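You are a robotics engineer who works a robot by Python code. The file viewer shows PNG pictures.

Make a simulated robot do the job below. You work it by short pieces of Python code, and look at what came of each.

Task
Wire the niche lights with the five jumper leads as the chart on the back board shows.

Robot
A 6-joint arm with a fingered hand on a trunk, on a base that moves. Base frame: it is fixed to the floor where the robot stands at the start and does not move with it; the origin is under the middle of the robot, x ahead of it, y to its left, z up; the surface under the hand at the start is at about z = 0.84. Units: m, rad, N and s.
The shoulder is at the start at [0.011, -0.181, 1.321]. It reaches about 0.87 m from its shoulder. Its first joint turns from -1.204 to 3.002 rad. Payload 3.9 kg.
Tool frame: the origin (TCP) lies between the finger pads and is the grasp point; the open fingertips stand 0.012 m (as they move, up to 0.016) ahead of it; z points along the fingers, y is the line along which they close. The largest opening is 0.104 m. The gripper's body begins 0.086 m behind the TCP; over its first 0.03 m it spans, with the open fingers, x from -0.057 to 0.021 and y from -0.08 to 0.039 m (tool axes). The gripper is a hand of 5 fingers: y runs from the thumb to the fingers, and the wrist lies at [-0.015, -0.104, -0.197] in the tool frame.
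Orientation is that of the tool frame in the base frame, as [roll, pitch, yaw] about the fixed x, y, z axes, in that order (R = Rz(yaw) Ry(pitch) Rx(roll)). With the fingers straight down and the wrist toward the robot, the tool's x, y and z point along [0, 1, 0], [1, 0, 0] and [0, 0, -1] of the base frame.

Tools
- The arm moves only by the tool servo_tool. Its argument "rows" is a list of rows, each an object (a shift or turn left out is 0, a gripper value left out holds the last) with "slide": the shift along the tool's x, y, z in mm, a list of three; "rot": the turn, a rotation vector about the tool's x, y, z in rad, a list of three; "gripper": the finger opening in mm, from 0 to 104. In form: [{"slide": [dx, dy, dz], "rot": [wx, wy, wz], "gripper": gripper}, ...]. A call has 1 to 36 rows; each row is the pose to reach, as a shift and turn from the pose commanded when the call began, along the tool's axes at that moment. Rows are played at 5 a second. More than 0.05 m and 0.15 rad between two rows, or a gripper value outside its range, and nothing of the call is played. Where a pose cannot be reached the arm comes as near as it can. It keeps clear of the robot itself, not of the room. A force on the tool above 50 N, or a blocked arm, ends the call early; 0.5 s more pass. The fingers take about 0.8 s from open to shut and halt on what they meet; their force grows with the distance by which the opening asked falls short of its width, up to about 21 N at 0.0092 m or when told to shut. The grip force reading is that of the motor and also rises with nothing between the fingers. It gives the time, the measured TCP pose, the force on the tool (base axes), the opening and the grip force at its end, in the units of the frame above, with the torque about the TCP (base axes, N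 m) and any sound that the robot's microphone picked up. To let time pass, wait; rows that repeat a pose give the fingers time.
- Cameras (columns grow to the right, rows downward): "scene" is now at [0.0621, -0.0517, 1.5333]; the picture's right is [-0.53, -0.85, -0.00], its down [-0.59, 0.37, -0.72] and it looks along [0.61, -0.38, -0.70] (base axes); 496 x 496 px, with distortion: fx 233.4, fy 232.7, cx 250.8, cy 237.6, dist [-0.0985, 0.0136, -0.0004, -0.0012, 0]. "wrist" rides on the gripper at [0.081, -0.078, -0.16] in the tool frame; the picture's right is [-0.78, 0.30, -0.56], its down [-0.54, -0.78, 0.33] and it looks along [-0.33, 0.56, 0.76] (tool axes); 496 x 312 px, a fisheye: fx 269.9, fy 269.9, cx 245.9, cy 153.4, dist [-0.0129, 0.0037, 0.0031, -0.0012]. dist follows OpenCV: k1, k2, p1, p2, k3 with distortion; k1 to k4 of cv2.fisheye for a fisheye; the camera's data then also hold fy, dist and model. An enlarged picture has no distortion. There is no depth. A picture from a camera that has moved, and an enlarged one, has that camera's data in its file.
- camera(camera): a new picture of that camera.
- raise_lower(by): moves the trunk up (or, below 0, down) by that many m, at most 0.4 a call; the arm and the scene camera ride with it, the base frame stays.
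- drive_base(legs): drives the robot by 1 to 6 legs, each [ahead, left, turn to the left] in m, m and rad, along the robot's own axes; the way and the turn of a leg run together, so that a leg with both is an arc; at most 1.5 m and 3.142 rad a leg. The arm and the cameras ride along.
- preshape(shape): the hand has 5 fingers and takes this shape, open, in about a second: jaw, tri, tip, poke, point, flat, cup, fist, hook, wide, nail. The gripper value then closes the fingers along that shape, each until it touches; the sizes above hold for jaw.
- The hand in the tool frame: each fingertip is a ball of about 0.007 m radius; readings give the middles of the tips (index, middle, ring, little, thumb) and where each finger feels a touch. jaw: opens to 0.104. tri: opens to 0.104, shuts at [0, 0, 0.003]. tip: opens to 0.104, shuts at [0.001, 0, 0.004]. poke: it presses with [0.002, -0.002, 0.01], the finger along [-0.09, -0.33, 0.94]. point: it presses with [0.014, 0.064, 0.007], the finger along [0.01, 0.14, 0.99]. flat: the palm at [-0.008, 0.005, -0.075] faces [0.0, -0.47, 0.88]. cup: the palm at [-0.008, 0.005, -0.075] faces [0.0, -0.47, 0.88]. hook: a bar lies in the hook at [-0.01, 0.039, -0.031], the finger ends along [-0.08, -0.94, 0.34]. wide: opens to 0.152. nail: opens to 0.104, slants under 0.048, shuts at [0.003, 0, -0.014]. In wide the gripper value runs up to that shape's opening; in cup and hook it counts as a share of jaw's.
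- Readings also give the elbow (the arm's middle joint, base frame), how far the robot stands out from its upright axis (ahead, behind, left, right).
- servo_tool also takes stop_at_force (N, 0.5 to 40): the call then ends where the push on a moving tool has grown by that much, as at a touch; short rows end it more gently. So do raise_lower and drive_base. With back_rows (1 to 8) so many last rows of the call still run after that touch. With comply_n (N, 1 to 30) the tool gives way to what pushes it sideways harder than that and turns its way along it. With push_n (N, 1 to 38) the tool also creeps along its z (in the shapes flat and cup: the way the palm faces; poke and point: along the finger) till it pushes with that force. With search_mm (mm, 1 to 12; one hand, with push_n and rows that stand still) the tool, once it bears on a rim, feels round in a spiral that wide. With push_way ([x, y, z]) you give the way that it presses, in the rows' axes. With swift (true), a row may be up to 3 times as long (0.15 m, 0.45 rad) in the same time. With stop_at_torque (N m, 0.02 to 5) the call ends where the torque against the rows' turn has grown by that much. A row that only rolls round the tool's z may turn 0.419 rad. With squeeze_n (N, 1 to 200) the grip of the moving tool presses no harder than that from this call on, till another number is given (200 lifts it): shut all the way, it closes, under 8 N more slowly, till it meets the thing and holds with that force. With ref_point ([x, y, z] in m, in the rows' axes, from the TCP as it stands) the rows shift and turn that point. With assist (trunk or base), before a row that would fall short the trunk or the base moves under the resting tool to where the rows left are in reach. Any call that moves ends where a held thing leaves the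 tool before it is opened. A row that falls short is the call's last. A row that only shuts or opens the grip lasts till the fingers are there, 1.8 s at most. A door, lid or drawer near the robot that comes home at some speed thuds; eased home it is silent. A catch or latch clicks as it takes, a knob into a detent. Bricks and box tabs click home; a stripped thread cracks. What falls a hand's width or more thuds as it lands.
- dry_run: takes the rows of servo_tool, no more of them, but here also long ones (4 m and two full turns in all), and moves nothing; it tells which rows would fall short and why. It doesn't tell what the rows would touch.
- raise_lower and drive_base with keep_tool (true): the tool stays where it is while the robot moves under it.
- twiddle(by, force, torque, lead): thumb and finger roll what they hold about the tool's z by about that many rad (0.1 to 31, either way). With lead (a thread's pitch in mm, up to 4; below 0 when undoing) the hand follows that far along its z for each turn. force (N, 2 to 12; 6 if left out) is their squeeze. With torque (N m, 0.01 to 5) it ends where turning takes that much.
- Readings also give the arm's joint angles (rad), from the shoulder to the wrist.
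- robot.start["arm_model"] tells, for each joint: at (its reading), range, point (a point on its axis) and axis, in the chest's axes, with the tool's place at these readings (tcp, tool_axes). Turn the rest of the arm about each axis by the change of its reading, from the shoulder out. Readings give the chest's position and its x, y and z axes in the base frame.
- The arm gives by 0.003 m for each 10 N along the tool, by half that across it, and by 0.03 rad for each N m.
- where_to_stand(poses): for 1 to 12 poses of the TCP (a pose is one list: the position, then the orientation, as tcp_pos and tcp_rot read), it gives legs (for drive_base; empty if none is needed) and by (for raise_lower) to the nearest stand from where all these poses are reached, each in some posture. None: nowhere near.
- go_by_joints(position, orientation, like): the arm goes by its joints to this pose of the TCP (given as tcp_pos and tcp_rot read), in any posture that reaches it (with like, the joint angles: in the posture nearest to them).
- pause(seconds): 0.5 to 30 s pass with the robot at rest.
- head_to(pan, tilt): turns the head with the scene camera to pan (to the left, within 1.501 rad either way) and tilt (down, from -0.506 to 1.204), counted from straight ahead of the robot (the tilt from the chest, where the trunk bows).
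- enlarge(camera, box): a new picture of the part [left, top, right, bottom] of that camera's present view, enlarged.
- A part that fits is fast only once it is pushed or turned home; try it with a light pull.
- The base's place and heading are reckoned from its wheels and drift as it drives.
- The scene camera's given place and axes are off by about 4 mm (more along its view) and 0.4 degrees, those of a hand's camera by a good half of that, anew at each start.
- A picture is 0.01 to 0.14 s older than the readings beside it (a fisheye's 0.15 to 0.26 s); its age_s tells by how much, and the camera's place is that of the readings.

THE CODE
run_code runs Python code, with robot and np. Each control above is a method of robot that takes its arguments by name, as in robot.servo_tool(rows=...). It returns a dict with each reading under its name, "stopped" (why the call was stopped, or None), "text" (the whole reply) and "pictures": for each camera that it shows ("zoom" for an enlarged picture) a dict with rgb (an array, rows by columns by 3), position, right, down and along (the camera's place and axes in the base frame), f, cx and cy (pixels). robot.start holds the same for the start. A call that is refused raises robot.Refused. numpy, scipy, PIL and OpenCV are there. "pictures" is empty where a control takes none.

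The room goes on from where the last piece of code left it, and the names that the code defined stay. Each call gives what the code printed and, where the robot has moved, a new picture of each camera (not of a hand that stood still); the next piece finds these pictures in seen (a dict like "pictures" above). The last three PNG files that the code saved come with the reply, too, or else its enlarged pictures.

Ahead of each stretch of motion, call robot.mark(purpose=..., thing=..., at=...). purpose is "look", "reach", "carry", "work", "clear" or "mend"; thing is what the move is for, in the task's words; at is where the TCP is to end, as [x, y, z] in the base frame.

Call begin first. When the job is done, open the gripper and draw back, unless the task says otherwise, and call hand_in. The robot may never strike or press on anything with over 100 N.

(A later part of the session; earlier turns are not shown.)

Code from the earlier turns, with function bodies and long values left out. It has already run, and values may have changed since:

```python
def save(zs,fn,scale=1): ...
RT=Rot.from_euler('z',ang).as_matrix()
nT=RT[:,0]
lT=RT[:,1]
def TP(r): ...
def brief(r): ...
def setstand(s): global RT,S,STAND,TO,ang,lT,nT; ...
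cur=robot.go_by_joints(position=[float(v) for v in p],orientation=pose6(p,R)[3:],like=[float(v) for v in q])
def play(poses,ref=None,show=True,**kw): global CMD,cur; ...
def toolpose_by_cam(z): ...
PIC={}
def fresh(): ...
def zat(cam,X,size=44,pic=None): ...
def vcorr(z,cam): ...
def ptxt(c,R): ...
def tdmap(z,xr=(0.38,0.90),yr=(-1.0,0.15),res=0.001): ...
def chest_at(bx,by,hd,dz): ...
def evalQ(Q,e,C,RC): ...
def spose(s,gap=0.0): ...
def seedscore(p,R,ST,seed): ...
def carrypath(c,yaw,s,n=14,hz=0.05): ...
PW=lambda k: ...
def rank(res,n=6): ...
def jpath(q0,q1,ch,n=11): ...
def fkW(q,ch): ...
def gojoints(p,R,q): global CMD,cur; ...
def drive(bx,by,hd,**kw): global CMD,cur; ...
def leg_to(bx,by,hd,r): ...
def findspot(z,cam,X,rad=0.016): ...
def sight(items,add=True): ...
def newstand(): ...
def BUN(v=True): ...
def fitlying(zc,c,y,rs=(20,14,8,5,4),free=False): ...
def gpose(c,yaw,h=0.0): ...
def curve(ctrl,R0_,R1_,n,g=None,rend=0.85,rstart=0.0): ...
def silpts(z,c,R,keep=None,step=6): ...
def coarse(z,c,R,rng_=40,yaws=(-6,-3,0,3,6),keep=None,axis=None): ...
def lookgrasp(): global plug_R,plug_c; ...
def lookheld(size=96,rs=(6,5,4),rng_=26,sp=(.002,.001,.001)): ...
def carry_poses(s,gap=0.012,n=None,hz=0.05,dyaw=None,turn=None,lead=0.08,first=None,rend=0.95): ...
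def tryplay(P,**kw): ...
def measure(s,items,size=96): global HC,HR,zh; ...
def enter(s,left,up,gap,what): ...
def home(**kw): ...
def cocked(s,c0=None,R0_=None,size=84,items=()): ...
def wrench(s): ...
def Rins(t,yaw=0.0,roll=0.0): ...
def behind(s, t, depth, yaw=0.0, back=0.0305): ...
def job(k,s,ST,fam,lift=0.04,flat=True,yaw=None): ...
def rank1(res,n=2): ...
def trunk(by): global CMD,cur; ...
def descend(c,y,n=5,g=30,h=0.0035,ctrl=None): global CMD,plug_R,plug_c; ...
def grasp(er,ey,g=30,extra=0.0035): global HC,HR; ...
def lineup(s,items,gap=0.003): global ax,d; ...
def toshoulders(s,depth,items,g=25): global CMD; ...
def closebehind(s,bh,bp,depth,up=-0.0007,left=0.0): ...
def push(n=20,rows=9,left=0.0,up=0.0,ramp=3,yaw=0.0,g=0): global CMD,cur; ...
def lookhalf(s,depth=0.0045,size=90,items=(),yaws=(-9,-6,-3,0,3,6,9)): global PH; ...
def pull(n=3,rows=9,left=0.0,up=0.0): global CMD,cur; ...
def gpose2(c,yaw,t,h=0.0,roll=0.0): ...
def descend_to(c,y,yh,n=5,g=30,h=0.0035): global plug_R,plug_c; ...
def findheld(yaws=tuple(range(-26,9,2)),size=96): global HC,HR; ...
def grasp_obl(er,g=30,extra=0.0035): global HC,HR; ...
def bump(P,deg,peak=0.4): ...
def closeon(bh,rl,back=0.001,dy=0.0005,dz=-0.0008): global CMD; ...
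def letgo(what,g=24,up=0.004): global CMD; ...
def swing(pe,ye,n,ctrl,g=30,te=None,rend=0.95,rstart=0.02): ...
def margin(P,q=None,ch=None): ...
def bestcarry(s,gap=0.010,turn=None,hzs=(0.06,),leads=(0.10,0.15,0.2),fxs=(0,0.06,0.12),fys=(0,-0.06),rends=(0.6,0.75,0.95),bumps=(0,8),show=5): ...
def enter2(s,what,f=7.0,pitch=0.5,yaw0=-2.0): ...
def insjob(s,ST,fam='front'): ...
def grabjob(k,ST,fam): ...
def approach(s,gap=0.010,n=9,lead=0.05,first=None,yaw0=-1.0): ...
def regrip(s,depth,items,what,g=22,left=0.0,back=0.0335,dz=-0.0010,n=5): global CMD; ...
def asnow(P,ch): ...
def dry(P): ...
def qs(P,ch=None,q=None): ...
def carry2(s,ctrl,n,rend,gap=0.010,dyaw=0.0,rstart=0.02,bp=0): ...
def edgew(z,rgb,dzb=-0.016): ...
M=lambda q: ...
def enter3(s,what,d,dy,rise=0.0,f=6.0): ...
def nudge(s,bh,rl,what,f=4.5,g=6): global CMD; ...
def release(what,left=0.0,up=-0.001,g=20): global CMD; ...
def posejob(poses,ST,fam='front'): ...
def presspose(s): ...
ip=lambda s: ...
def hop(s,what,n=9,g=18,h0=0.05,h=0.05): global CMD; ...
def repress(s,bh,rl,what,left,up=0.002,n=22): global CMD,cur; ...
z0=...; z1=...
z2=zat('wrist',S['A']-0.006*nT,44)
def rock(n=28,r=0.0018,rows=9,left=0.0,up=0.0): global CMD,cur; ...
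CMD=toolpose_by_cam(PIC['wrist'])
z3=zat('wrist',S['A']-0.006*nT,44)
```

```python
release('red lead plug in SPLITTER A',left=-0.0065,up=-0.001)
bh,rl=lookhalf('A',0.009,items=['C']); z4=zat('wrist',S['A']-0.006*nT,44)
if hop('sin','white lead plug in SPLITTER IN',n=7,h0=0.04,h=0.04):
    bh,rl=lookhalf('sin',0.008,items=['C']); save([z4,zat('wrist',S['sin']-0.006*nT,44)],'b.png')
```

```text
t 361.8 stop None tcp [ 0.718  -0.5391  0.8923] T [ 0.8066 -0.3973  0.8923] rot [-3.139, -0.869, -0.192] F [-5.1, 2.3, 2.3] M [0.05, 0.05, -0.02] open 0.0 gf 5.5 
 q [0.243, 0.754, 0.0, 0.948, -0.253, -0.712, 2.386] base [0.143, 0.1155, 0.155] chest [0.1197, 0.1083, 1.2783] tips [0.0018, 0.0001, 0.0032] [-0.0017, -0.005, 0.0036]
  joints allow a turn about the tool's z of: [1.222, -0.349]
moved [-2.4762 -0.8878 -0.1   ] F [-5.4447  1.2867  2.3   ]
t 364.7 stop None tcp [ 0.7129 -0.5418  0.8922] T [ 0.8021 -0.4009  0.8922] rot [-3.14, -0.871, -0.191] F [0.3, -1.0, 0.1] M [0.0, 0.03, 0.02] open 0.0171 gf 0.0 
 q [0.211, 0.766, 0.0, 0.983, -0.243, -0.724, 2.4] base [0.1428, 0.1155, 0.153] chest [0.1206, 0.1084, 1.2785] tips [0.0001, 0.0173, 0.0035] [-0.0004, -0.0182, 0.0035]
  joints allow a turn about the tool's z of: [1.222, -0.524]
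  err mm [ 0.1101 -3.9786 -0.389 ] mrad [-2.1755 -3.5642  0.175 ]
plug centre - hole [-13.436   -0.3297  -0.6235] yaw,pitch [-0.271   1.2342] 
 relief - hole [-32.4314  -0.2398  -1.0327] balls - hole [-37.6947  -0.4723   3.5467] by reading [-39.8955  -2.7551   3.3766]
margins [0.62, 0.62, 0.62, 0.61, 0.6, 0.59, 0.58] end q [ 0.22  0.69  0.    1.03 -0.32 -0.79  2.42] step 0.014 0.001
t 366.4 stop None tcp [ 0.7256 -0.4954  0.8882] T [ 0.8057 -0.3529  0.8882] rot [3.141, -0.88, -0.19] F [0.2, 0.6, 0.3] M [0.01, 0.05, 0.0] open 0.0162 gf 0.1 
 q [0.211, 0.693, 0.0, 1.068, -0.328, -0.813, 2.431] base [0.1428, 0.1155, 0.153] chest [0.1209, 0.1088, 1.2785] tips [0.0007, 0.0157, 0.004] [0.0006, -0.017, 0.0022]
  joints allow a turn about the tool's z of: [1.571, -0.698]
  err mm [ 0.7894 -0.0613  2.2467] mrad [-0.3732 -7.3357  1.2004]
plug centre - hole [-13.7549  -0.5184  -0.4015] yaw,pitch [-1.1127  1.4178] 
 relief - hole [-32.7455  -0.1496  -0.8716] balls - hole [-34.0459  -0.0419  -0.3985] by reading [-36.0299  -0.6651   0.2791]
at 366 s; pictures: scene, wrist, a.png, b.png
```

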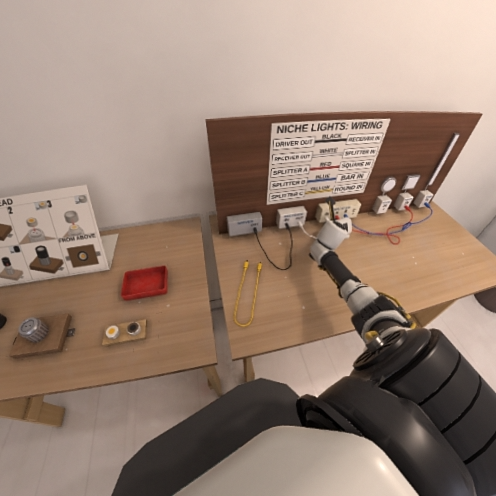

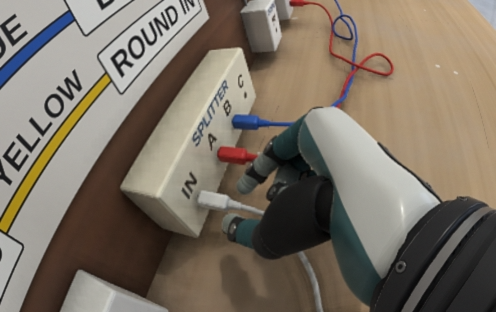

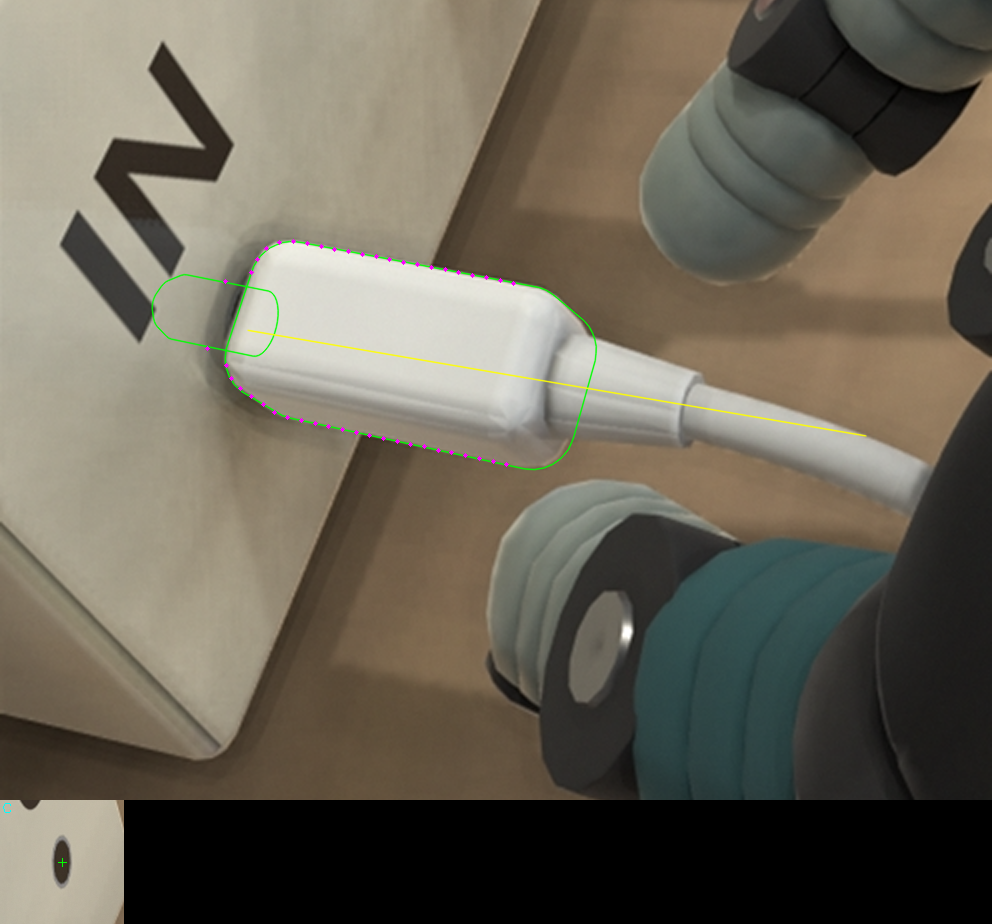

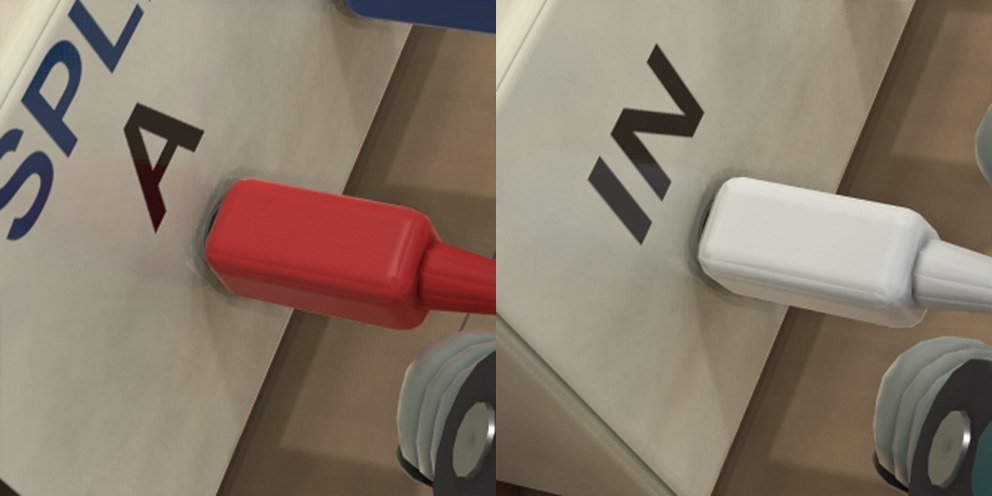

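```python
def repress(s,bh,rl,what,left,up=0.002,n=26,items=()):
    global CMD,cur
    z0=zat('wrist',S[s]-0.006*nT,44)
    fresh(); p0,R0c=toolpose_by_cam(PIC['wrist']); CMD=(p0,R0c)
    e=rl+np.array([-0.0005,0.0005,-0.0012])-bh; sh=RT@e; print('shift',e*1000)
    robot.mark(purpose='work',thing=what,at=[float(v) for v in p0+0.004*nT])
    play([(p0+sh*0.8,R0c,14),(p0+sh,R0c,8),(p0+sh,R0c,0)])
    fresh(); CMD=toolpose_by_cam(PIC['wrist'])
    push(n,8,left=left,up=up,ramp=5)
    r=lookhalf(s,0.009,items=items); z1=zat('wrist',S[s]-0.006*nT,44); save([z0,z1],'b.png'); return z0,z1
z0,z1=repress('sin',bh,rl,'white lead plug flush in SPLITTER IN',left=0.007,up=0.002,items=['C'])
```

```text
shift [ 0.8004  0.3923 -1.6731]
t 368.1 stop None tcp [ 0.7247 -0.4959  0.886 ] T [ 0.8049 -0.3536  0.886 ] rot [3.141, -0.88, -0.191] F [-1.2, -0.9, 1.5] M [-0.02, -0.02, 0.01] open 0.0057 gf 4.6 
 q [0.211, 0.689, 0.0, 1.063, -0.332, -0.81, 2.433] base [0.1428, 0.1155, 0.153] chest [0.1192, 0.1076, 1.2788] tips [0.0007, 0.0052, 0.0031] [0.0003, -0.009, 0.0019]
  touch: [[-0.0003, 0.0021, 0.0063], -, -, -, [-0.0005, -0.0036, 0.0047]] | joints allow a turn about the tool's z of: [1.571, -0.698]
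  err mm [-1.6945 -1.3491  1.3629] mrad [-0.7373 -2.6261  0.9251]
t 369.8 stop None tcp [ 0.7316 -0.4934  0.8877] T [ 0.8112 -0.3499  0.8877] rot [3.133, -0.866, -0.199] F [-27.2, 0.4, 4.6] M [-0.06, 0.03, -0.16] open 0.0036 gf 4.9 
 q [0.284, 0.661, 0.0, 0.993, -0.36, -0.81, 2.4] base [0.1426, 0.1155, 0.153] chest [0.1132, 0.1085, 1.2785] tips [0.0014, 0.0072, 0.0042] [-0.002, -0.0076, 0.0013]
  mean force: [-25.23, 1.47, 4.03] | touch: [[0.0033, 0.0057, 0.0063], -, -, -, [-0.0002, -0.0033, 0.005]] | joints allow a turn about the tool's z of: [1.396, -0.524]
moved [6.2977 3.7682 1.7   ] F [-26.7785  -4.7868   4.6   ]
plug centre - hole [-13.569    0.6793  -0.8427] yaw,pitch [-1.2539  2.5717] 
 relief - hole [-32.5453   1.0946  -1.6952] balls - hole [-29.4192   3.3945   0.4415] by reading [-31.4273   2.0466  -0.774 ]
at 370 s; pictures: scene, wrist, a.png, b.png
```

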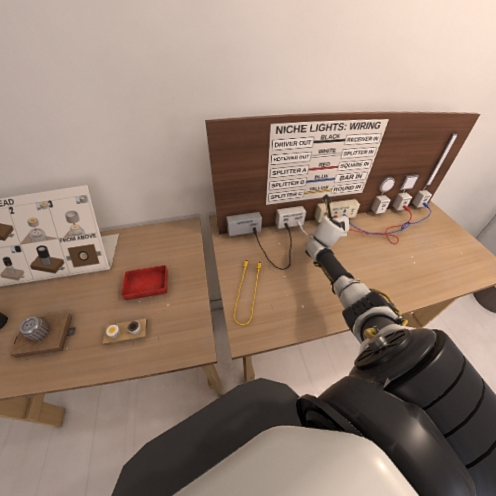

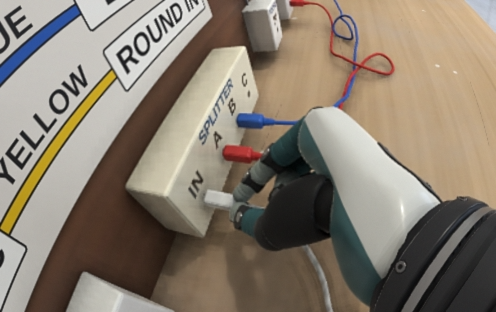

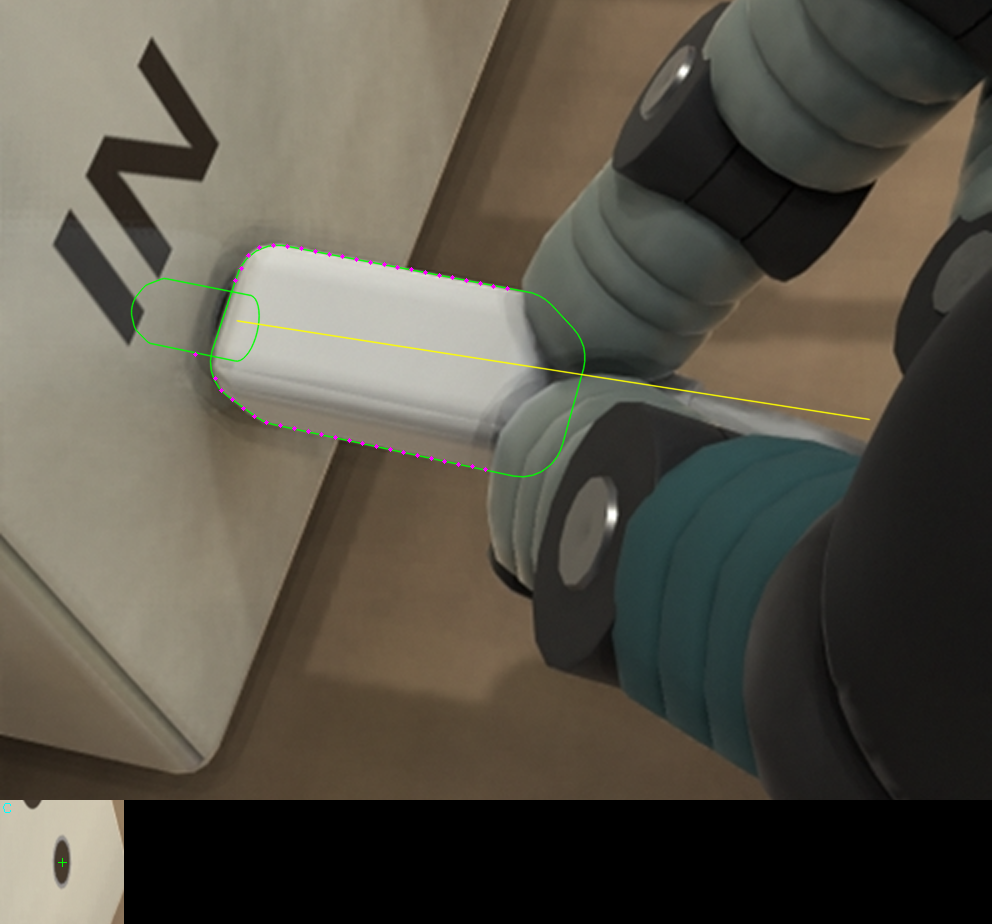

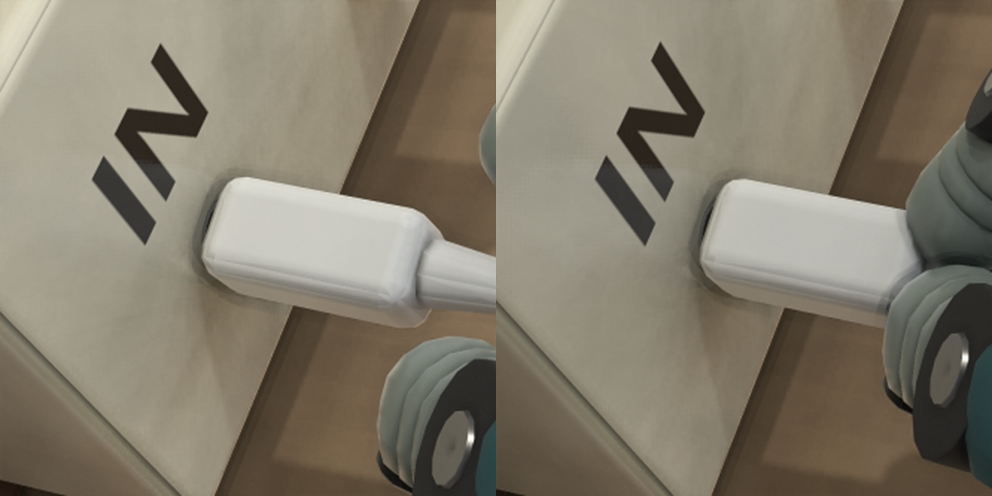

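```python
fresh(); CMD=toolpose_by_cam(PIC['wrist'])
rock(28,0.0014,7,left=-0.0015,up=0.0028)
bh,rl=lookhalf('sin',0.009,items=['C']); z2=zat('wrist',S['sin']-0.006*nT,44); save([z0,z1,z2],'b.png')
```

```text
t 371.4 stop None tcp [ 0.7323 -0.4947  0.8906] T [ 0.8121 -0.3509  0.8906] rot [3.136, -0.866, -0.201] F [-25.7, 2.9, 4.2] M [-0.04, 0.05, -0.16] open 0.0036 gf 5.6 
 q [0.283, 0.667, 0.0, 1.0, -0.349, -0.815, 2.395] base [0.1428, 0.1155, 0.153] chest [0.1137, 0.1089, 1.2785] tips [0.0014, 0.0072, 0.0042] [-0.002, -0.0076, 0.0013]
  touch: [[0.0031, 0.006, 0.0058], -, -, -, [-0.0023, -0.0027, 0.0048]] | joints allow a turn about the tool's z of: [1.396, -0.524]
moved [ 0.9349 -1.1428  2.9   ] F [-25.7818  -2.0497   4.2   ]
plug centre - hole [-12.8909  -0.4037  -0.1905] yaw,pitch [0.2505 0.9236] 
 relief - hole [-31.8883  -0.4868  -0.4967] balls - hole [-27.94     1.878    1.9551] by reading [-30.7226   0.9153   2.1338]
at 371 s; pictures: scene, wrist, a.png, b.png
```

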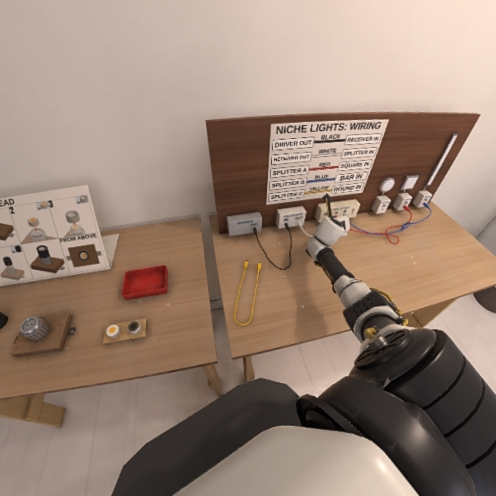

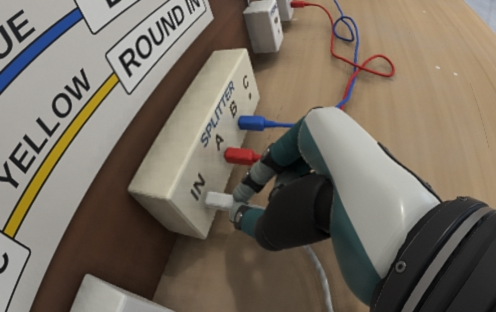

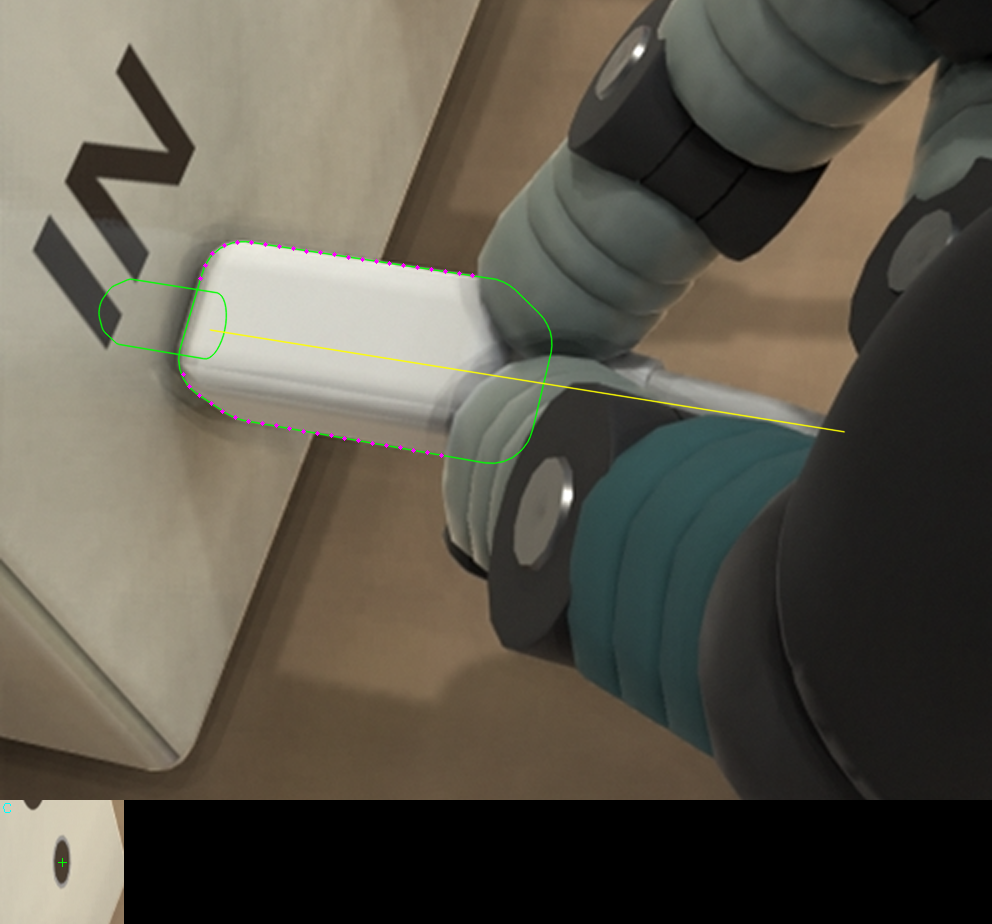

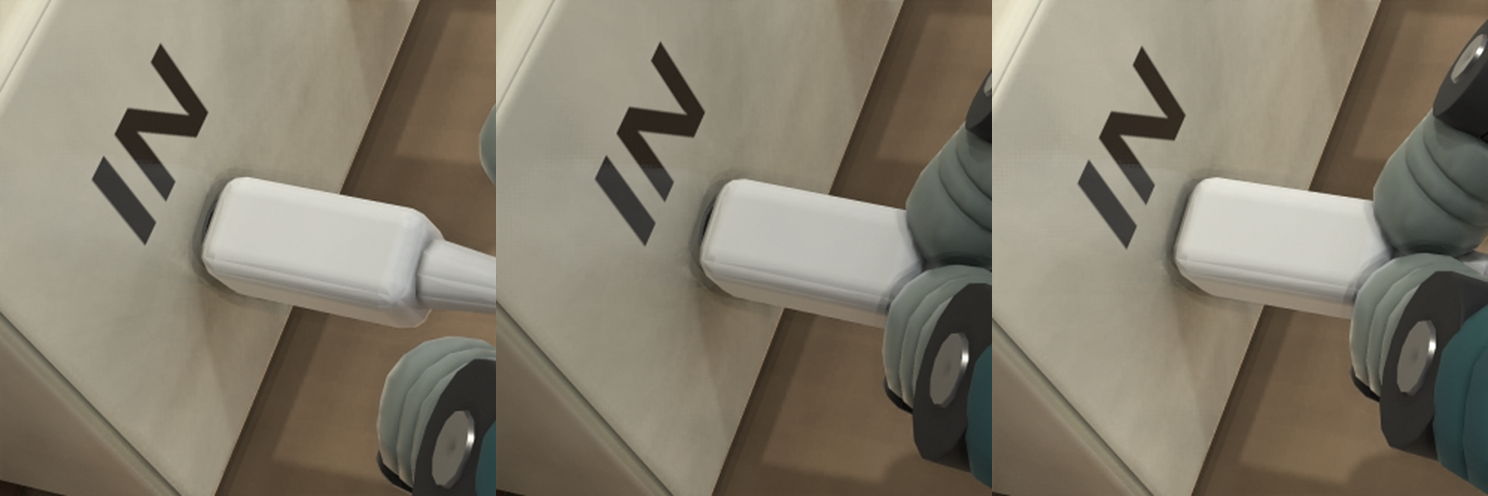

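```python
release('white lead plug in SPLITTER IN',left=-0.0045,up=-0.001)
fresh(); z4=zat('wrist',S['sin']-0.006*nT,44)
if hop('rout','white lead plug in RECEIVER OUT',n=9,h0=0.05,h=0.05):
    bh,rl=lookhalf('rout',0.008,items=['C']); save([z4,zat('wrist',S['rout']-0.006*nT,44),zat('wrist',S['rin']-0.006*nT,44)],'b.png')
```

```text
t 372.5 stop None tcp [ 0.732  -0.4953  0.8902] T [ 0.8117 -0.3516  0.8902] rot [3.139, -0.877, -0.19] F [-5.8, 1.2, 3.4] M [-0.01, -0.01, -0.02] open 0.0021 gf 5.1 
 q [0.237, 0.684, 0.0, 1.045, -0.333, -0.812, 2.417] base [0.143, 0.1155, 0.153] chest [0.1187, 0.1083, 1.2795] tips [0.0017, 0.0059, 0.0035] [0.0004, -0.0081, 0.003]
  touch: [[0.0024, 0.005, 0.0072], -, -, -, [-0.0012, -0.0028, 0.0049]] | joints allow a turn about the tool's z of: [1.571, -0.698]
moved [-0.1802 -0.6462 -0.4   ] F [-5.9224  0.0727  3.4   ]
t 375.3 stop None tcp [ 0.7278 -0.4943  0.8898] T [ 0.8074 -0.3514  0.8898] rot [3.139, -0.877, -0.19] F [-0.1, -0.3, 0.9] M [-0.04, -0.02, 0.01] open 0.0199 gf 0.1 
 q [0.215, 0.693, 0.0, 1.079, -0.321, -0.829, 2.421] base [0.1428, 0.1155, 0.153] chest [0.1198, 0.1073, 1.2798] tips [0.0004, 0.0176, 0.0039] [0.0005, -0.0177, 0.003]
  joints allow a turn about the tool's z of: [1.571, -0.698]
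  err mm [ 2.729 -0.427  0.261] mrad [-1.5374 -1.1537  1.3582]
margins [0.59, 0.6, 0.62, 0.63, 0.64, 0.64, 0.63, 0.61, 0.59] end q [ 0.25  0.48  0.    1.21 -0.52 -1.01  2.41] step 0.027 0.001
t 377.5 stop None tcp [ 0.7482 -0.378   0.8878] T [ 0.8052 -0.2333  0.8878] rot [3.138, -0.874, -0.186] F [-0.1, -0.2, 0.1] M [0.02, -0.04, 0.0] open 0.0187 gf 0.1 
 q [0.244, 0.473, 0.0, 1.248, -0.52, -1.033, 2.4] base [0.1428, 0.1155, 0.153] chest [0.1195, 0.1081, 1.2798] tips [0.0009, 0.0157, 0.0042] [0.0001, -0.0169, 0.0031]
  joints allow a turn about the tool's z of: [1.222, -1.222]
  err mm [ 0.3786 -0.4209  1.8464] mrad [-2.3036 -1.342   2.9963]
plug centre - hole [-14.3852   0.0587  -0.4724] yaw,pitch [0.2805 1.4864] 
 relief - hole [-33.3786  -0.0343  -0.9653] balls - hole [-36.4271   0.4239   0.1633] by reading [-36.2955  -1.0818  -0.5739]
at 378 s; pictures: scene, wrist, a.png, b.png
```

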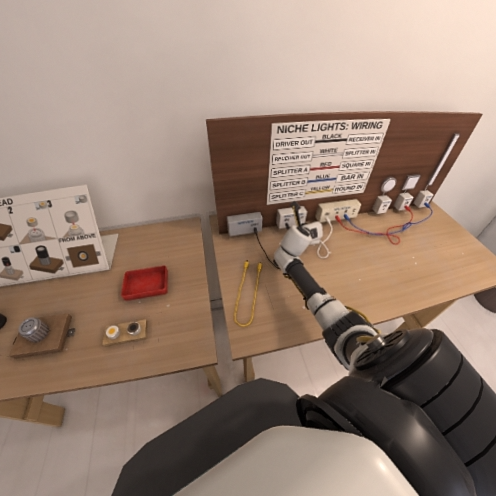

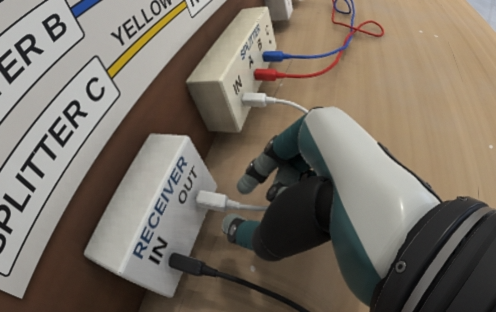

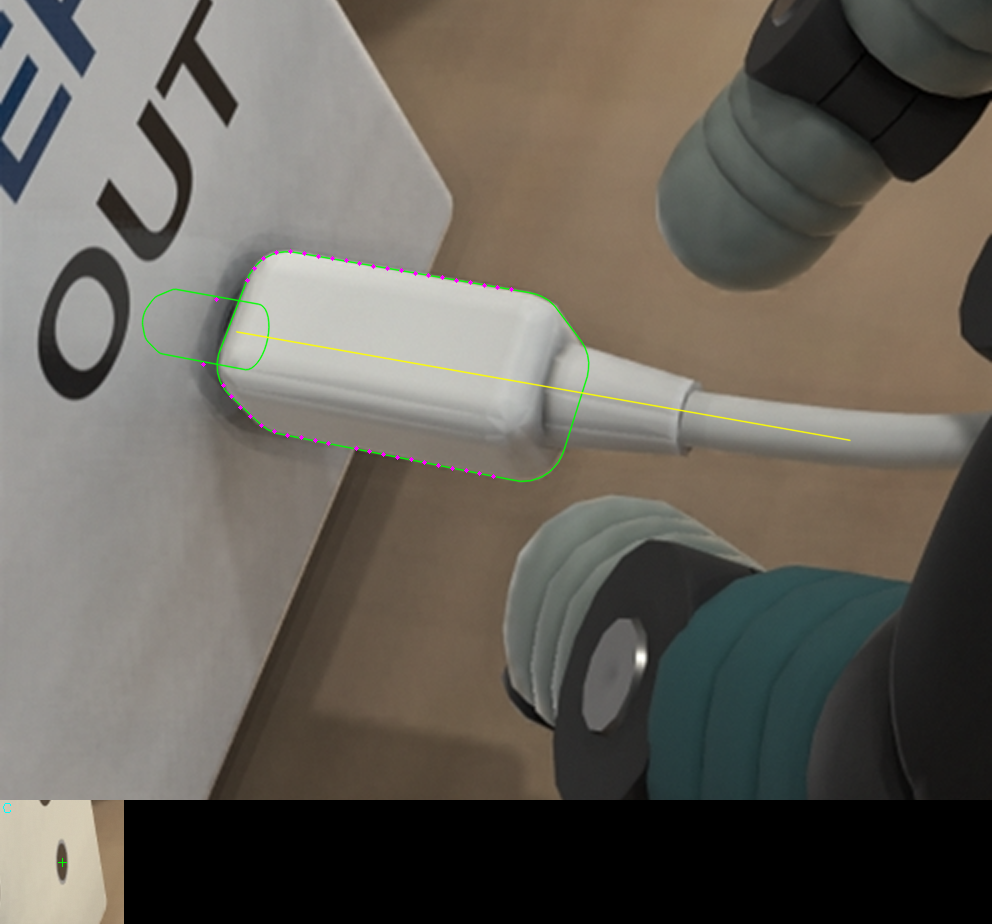

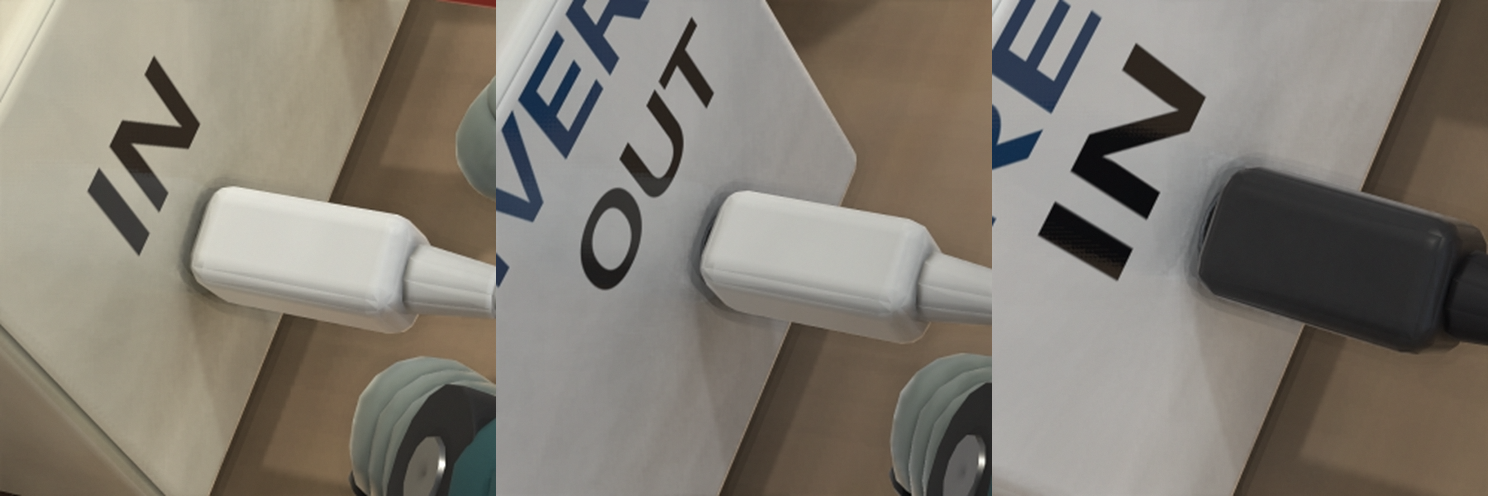

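```python
def repress(s,bh,rl,what,left,up=0.004,n=27,items=()):
    global CMD,cur
    z0=zat('wrist',S[s]-0.006*nT,44)
    fresh(); p0,R0c=toolpose_by_cam(PIC['wrist']); CMD=(p0,R0c)
    e=rl+np.array([-0.0005,0.0005,-0.0010])-bh; e[0]=min(e[0],0.001); sh=RT@e; print('shift',e*1000)
    robot.mark(purpose='work',thing=what,at=[float(v) for v in p0+0.004*nT])
    play([(p0+sh*0.8,R0c,14),(p0+sh,R0c,8),(p0+sh,R0c,0)])
    fresh(); CMD=toolpose_by_cam(PIC['wrist']); R0c=CMD[1]; pb=TP(cur)[0]; out=[]
    offs=[(0,0)]*4+[(0.0012,0),(0,0.0012),(-0.0012,0),(0,-0.0008),(0,0),(0,0)]
    for i,(a,b) in enumerate(offs):
        t=min(1,(i+1)/4); v=(left*t+a)*lT+np.array([0,0,up*t+b]); out.append({'slide':[float(x) for x in R0c.T@v*1000],'gripper':0})
    cur=robot.servo_tool(rows=out,push_n=n,push_way=[float(v) for v in R0c.T@nT]); brief(cur); CMD=TP(cur); print('moved',RT.T@(TP(cur)[0]-pb)*1000,'F',RT.T@cur['wrist_force'])
    r=lookhalf(s,0.009,items=items); z1=zat('wrist',S[s]-0.006*nT,44); save([z0,z1],'b.png'); return z0,z1
z0,z1=repress('rout',bh,rl,'white lead plug flush in RECEIVER OUT',left=0.004,up=0.004,items=['C'])
```

```text
shift [ 1.      0.0418 -2.1285]
t 379.2 stop None tcp [ 0.7489 -0.3784  0.8858] T [ 0.8058 -0.2336  0.8858] rot [3.138, -0.874, -0.186] F [0.0, -0.4, 0.2] M [-0.03, 0.02, -0.01] open 0.005 gf 21.1 
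 q [0.25, 0.473, 0.0, 1.232, -0.522, -1.023, 2.403] base [0.1428, 0.1155, 0.153] chest [0.1194, 0.1082, 1.2798] tips [0.0017, 0.0063, 0.0033] [0.002, -0.0091, 0.0018]
  touch: [[0.001, 0.0016, 0.0048], -, -, -, [-0.0001, -0.0042, 0.0032]] | joints allow a turn about the tool's z of: [1.222, -1.222]
  err mm [ 0.7269 -1.8787  1.2436] mrad [ 0.929  -3.7767 -0.3975]
t 381.4 stop None tcp [ 0.7542 -0.3779  0.8916] T [ 0.811  -0.2321  0.8916] rot [3.127, -0.865, -0.191] F [-28.1, 3.3, 7.1] M [0.0, 0.02, -0.09] open 0.0034 gf 5.0 
 q [0.304, 0.461, 0.0, 1.176, -0.534, -1.023, 2.381] base [0.1427, 0.1155, 0.153] chest [0.1136, 0.1096, 1.2779] tips [0.002, 0.0044, 0.0027] [-0.0012, -0.01, 0.0019]
  touch: [[0.0031, 0.0024, 0.0055], -, -, -, [-0.0014, -0.004, 0.0051]] | joints allow a turn about the tool's z of: [1.222, -1.222]
moved [5.1075 1.5012 5.8   ] F [-28.2138  -2.1174   7.1   ]
plug centre - hole [-13.2076  -0.8166   0.1107] yaw,pitch [0.7757 1.1537] 
 relief - hole [-32.202   -1.0738  -0.2718] balls - hole [-28.7011  -1.1056   2.4583] by reading [-31.6231   2.329    3.9927]
at 381 s; pictures: scene, wrist, a.png, b.png
```

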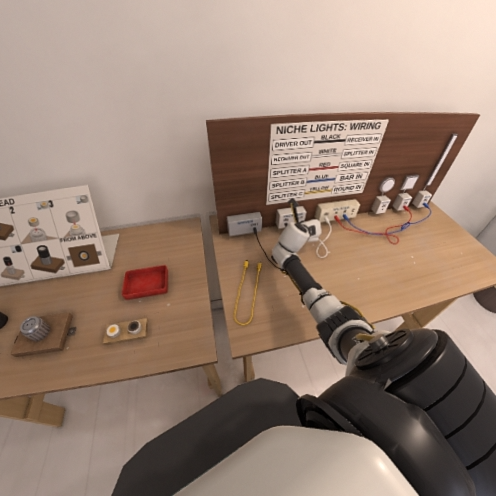

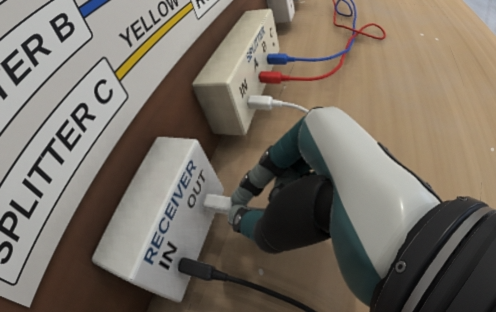

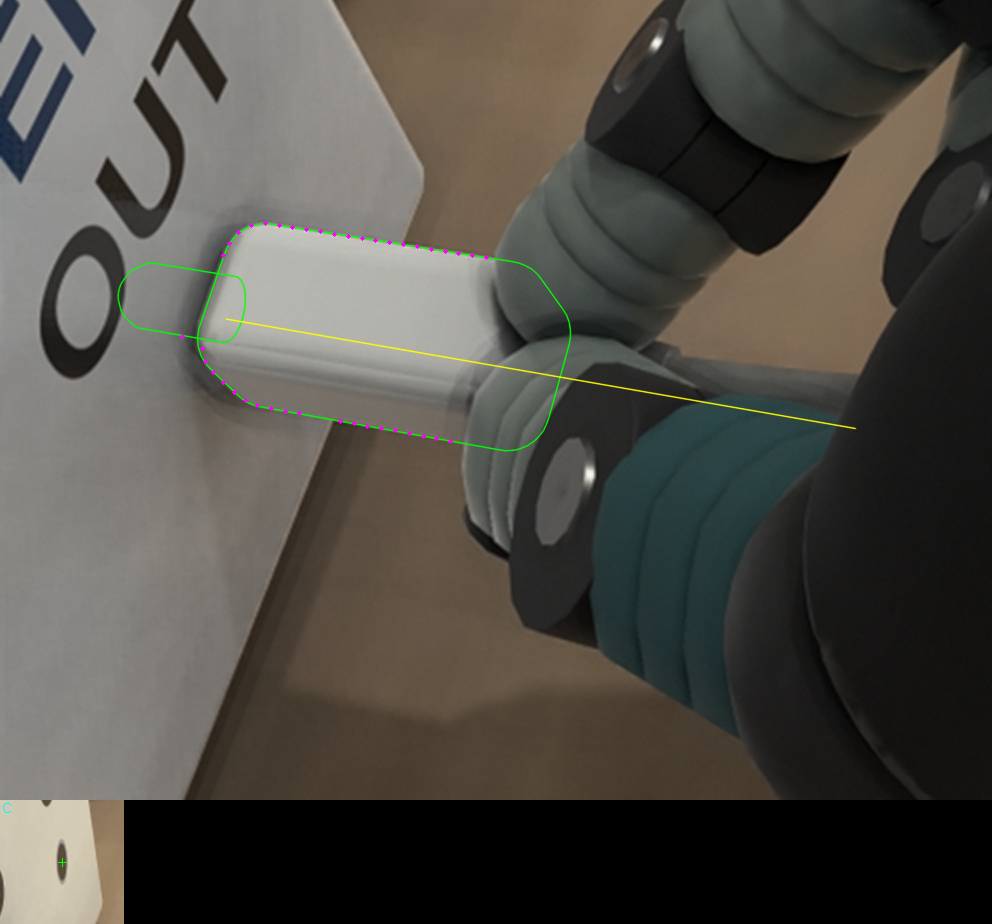

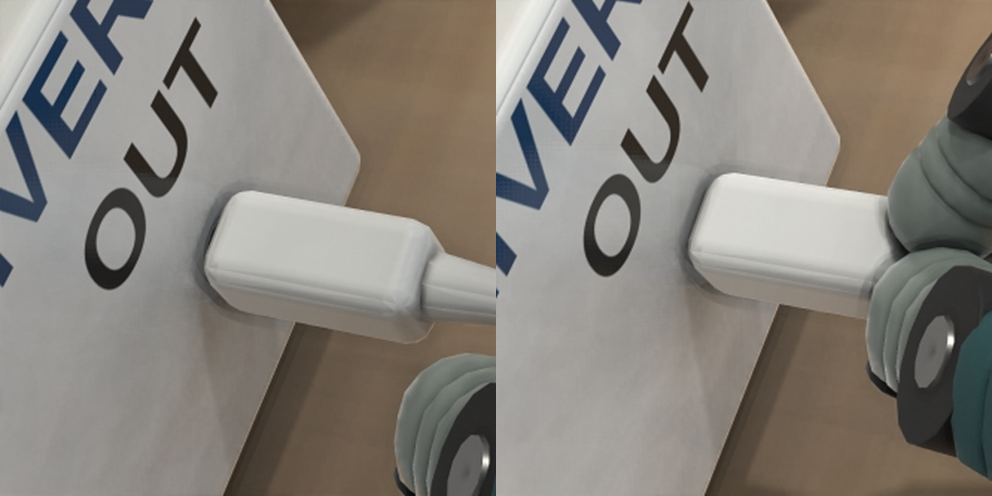

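```python
release('white lead plug in RECEIVER OUT',left=-0.003,up=-0.001)
fresh(); z4=zat('wrist',S['rout']-0.006*nT,44)
if hop('rin','black lead plug in RECEIVER IN',n=7,h0=0.04,h=0.04):
    bh,rl=lookhalf('rin',0.008,items=['C']); save([z4,zat('wrist',S['rin']-0.006*nT,44),zat('scene',S['drv']-0.006*nT,24)],'b.png')
```

```text
t 382.4 stop None tcp [ 0.7525 -0.3781  0.8904] T [ 0.8092 -0.2327  0.8904] rot [3.137, -0.874, -0.189] F [-6.5, 0.9, 3.1] M [-0.01, -0.05, -0.03] open 0.0029 gf 5.1 
 q [0.269, 0.473, 0.0, 1.22, -0.522, -1.026, 2.393] base [0.1431, 0.1155, 0.153] chest [0.118, 0.1081, 1.2785] tips [0.002, 0.0044, 0.0027] [0.0003, -0.0091, 0.0029]
  touch: [[0.0022, 0.0018, 0.0058], -, -, -, [-0.0027, -0.0036, 0.004]] | joints allow a turn about the tool's z of: [1.222, -1.222]
moved [-1.6306 -0.5206 -1.2   ] F [-6.5523 -0.3563  3.1   ]
t 383.6 stop None tcp [ 0.7523 -0.3778  0.8917] T [ 0.809  -0.2324  0.8917] rot [3.137, -0.874, -0.187] F [0.5, -0.1, 0.3] M [-0.01, -0.02, 0.0] open 0.0191 gf 0.0 
 q [0.258, 0.473, 0.0, 1.241, -0.518, -1.035, 2.391] base [0.1428, 0.1155, 0.153] chest [0.1195, 0.1095, 1.2786] tips [0.0005, 0.0169, 0.0043] [-0.0001, -0.0179, 0.0031]
  joints allow a turn about the tool's z of: [1.222, -1.222]
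  err mm [4.6963 0.1911 0.0842] mrad [ 1.535  -0.4866  1.0076]
margins [0.62, 0.65, 0.66, 0.67, 0.65, 0.63, 0.61] end q [ 0.29  0.36  0.    1.24 -0.62 -1.07  2.4 ] step 0.015 0.001
t 385.3 stop None tcp [ 0.7575 -0.323   0.8882] T [ 0.8036 -0.1776  0.8882] rot [3.137, -0.874, -0.187] F [-0.7, -0.6, -0.5] M [0.02, -0.01, 0.02] open 0.0178 gf 0.1 
 q [0.283, 0.358, 0.0, 1.269, -0.628, -1.091, 2.386] base [0.1428, 0.1155, 0.153] chest [0.1197, 0.1098, 1.2786] tips [-0.0002, 0.0156, 0.0043] [0.0007, -0.0172, 0.0029]
  joints allow a turn about the tool's z of: [1.047, -1.396]
  err mm [-1.2579  1.2764  2.3082] mrad [-2.9465 -1.3426  1.3977]
plug centre - hole [-14.2886   0.3122   0.8338] yaw,pitch [-1.4384  0.7796] 
 relief - hole [-33.2809   0.7891   0.5753] balls - hole [-36.9695  -1.0732   0.7641] by reading [-37.9403   0.7911  -0.29  ]
at 385 s; pictures: scene, wrist, a.png, b.png
```

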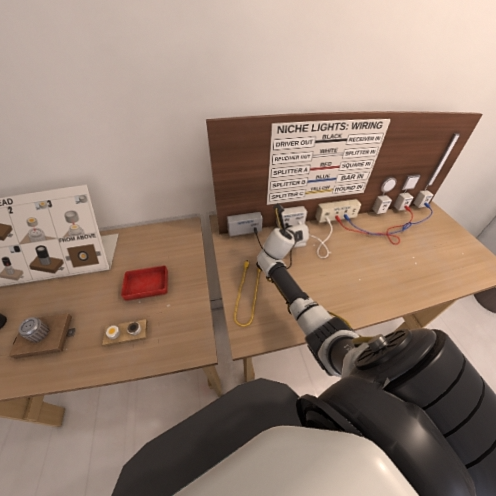

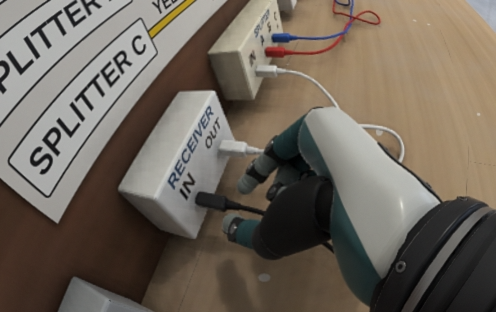

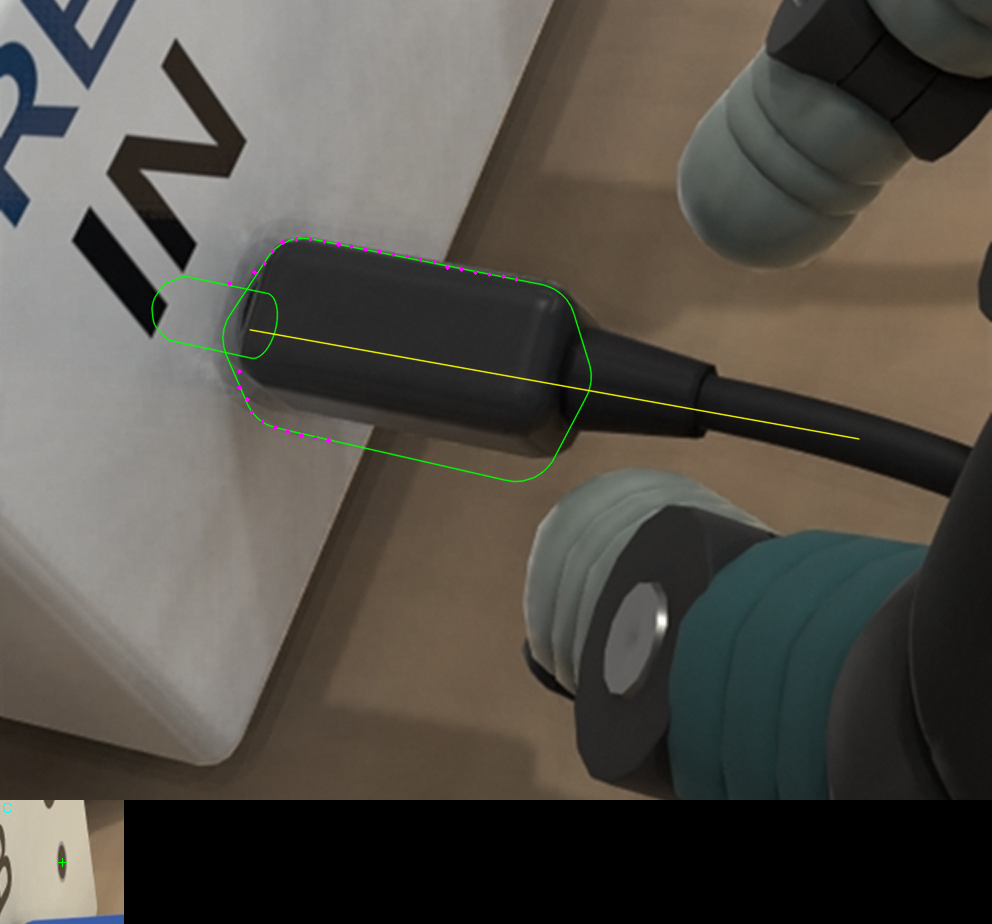

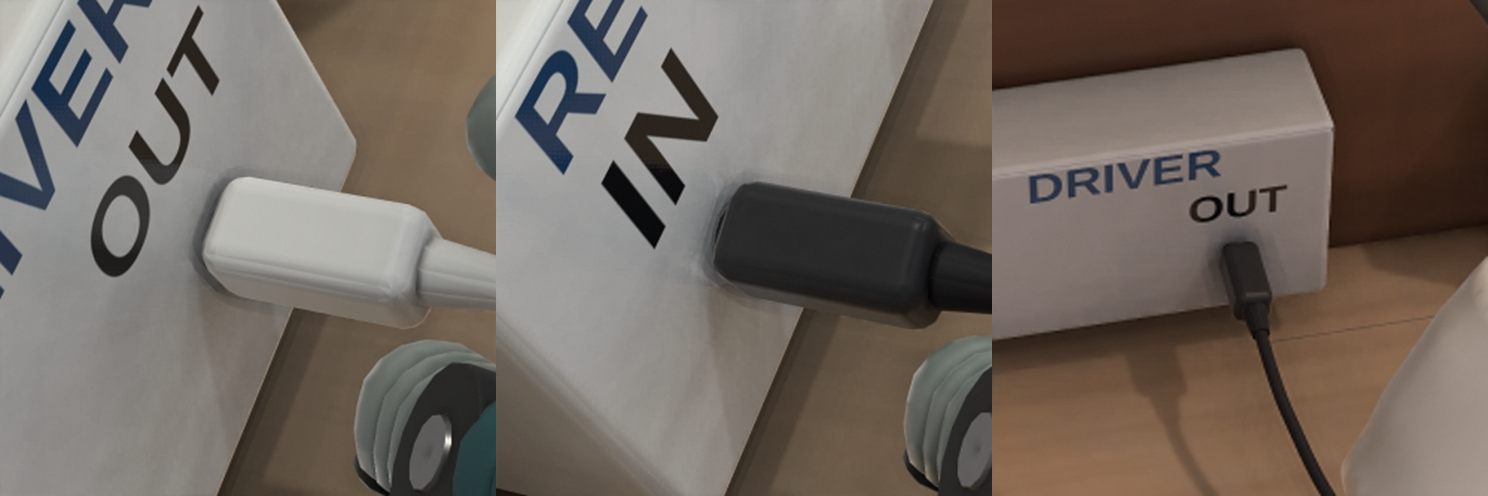

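```python
rl=bh+np.array([0.0033,-0.0001,-0.0008])
z0,z1=repress('rin',bh,rl,'black lead plug flush in RECEIVER IN',left=0.0035,up=0.004,items=['C'])
```

```text
shift [ 1.   0.4 -1.8]
t 387.4 stop None tcp [ 0.7581 -0.3246  0.8868] T [ 0.8045 -0.1792  0.8868] rot [3.137, -0.874, -0.187] F [-1.7, 0.5, 0.2] M [0.01, 0.02, 0.02] open 0.0094 gf 5.1 
 q [0.288, 0.356, 0.0, 1.253, -0.634, -1.082, 2.389] base [0.1428, 0.1155, 0.153] chest [0.1192, 0.1099, 1.2786] tips [0.001, 0.0075, 0.0035] [-0.0002, -0.0086, 0.0009]
  touch: [[-0.0003, 0.0021, 0.0054], -, -, -, [-0.0018, -0.0028, 0.0042]] | joints allow a turn about the tool's z of: [1.047, -1.396]
  err mm [ 0.8086 -0.1067  1.6797] mrad [-1.244  -1.5839 -1.1734]
t 389.9 stop None tcp [ 0.7716 -0.3244  0.8908] T [ 0.8177 -0.1764  0.8908] rot [3.135, -0.866, -0.189] F [-23.1, 7.0, 6.6] M [0.14, 0.11, 0.0] open 0.0103 gf 14.3 
 q [0.36, 0.347, 0.0, 1.168, -0.639, -1.065, 2.375] base [0.1427, 0.1155, 0.153] chest [0.1139, 0.1113, 1.2787] tips [0.0021, 0.0106, 0.0041] [-0.0075, -0.0075, 0.0002]
  touch: [[0.0006, 0.0049, 0.004], -, -, -, [-0.0057, -0.0052, 0.0032]] | joints allow a turn about the tool's z of: [1.222, -1.396]
moved [13.2144  2.7693  4.    ] F [-24.0107   2.4691   6.6   ]
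plug centre - hole [-11.5505   1.1151   0.2441] yaw,pitch [-3.2305  0.8934] 
 relief - hole [-30.518    2.1857  -0.0521] balls - hole [-21.4601   1.683    2.9357] by reading [-26.7649  -0.2348   0.9587]
at 390 s; pictures: scene, wrist, a.png, b.png
```

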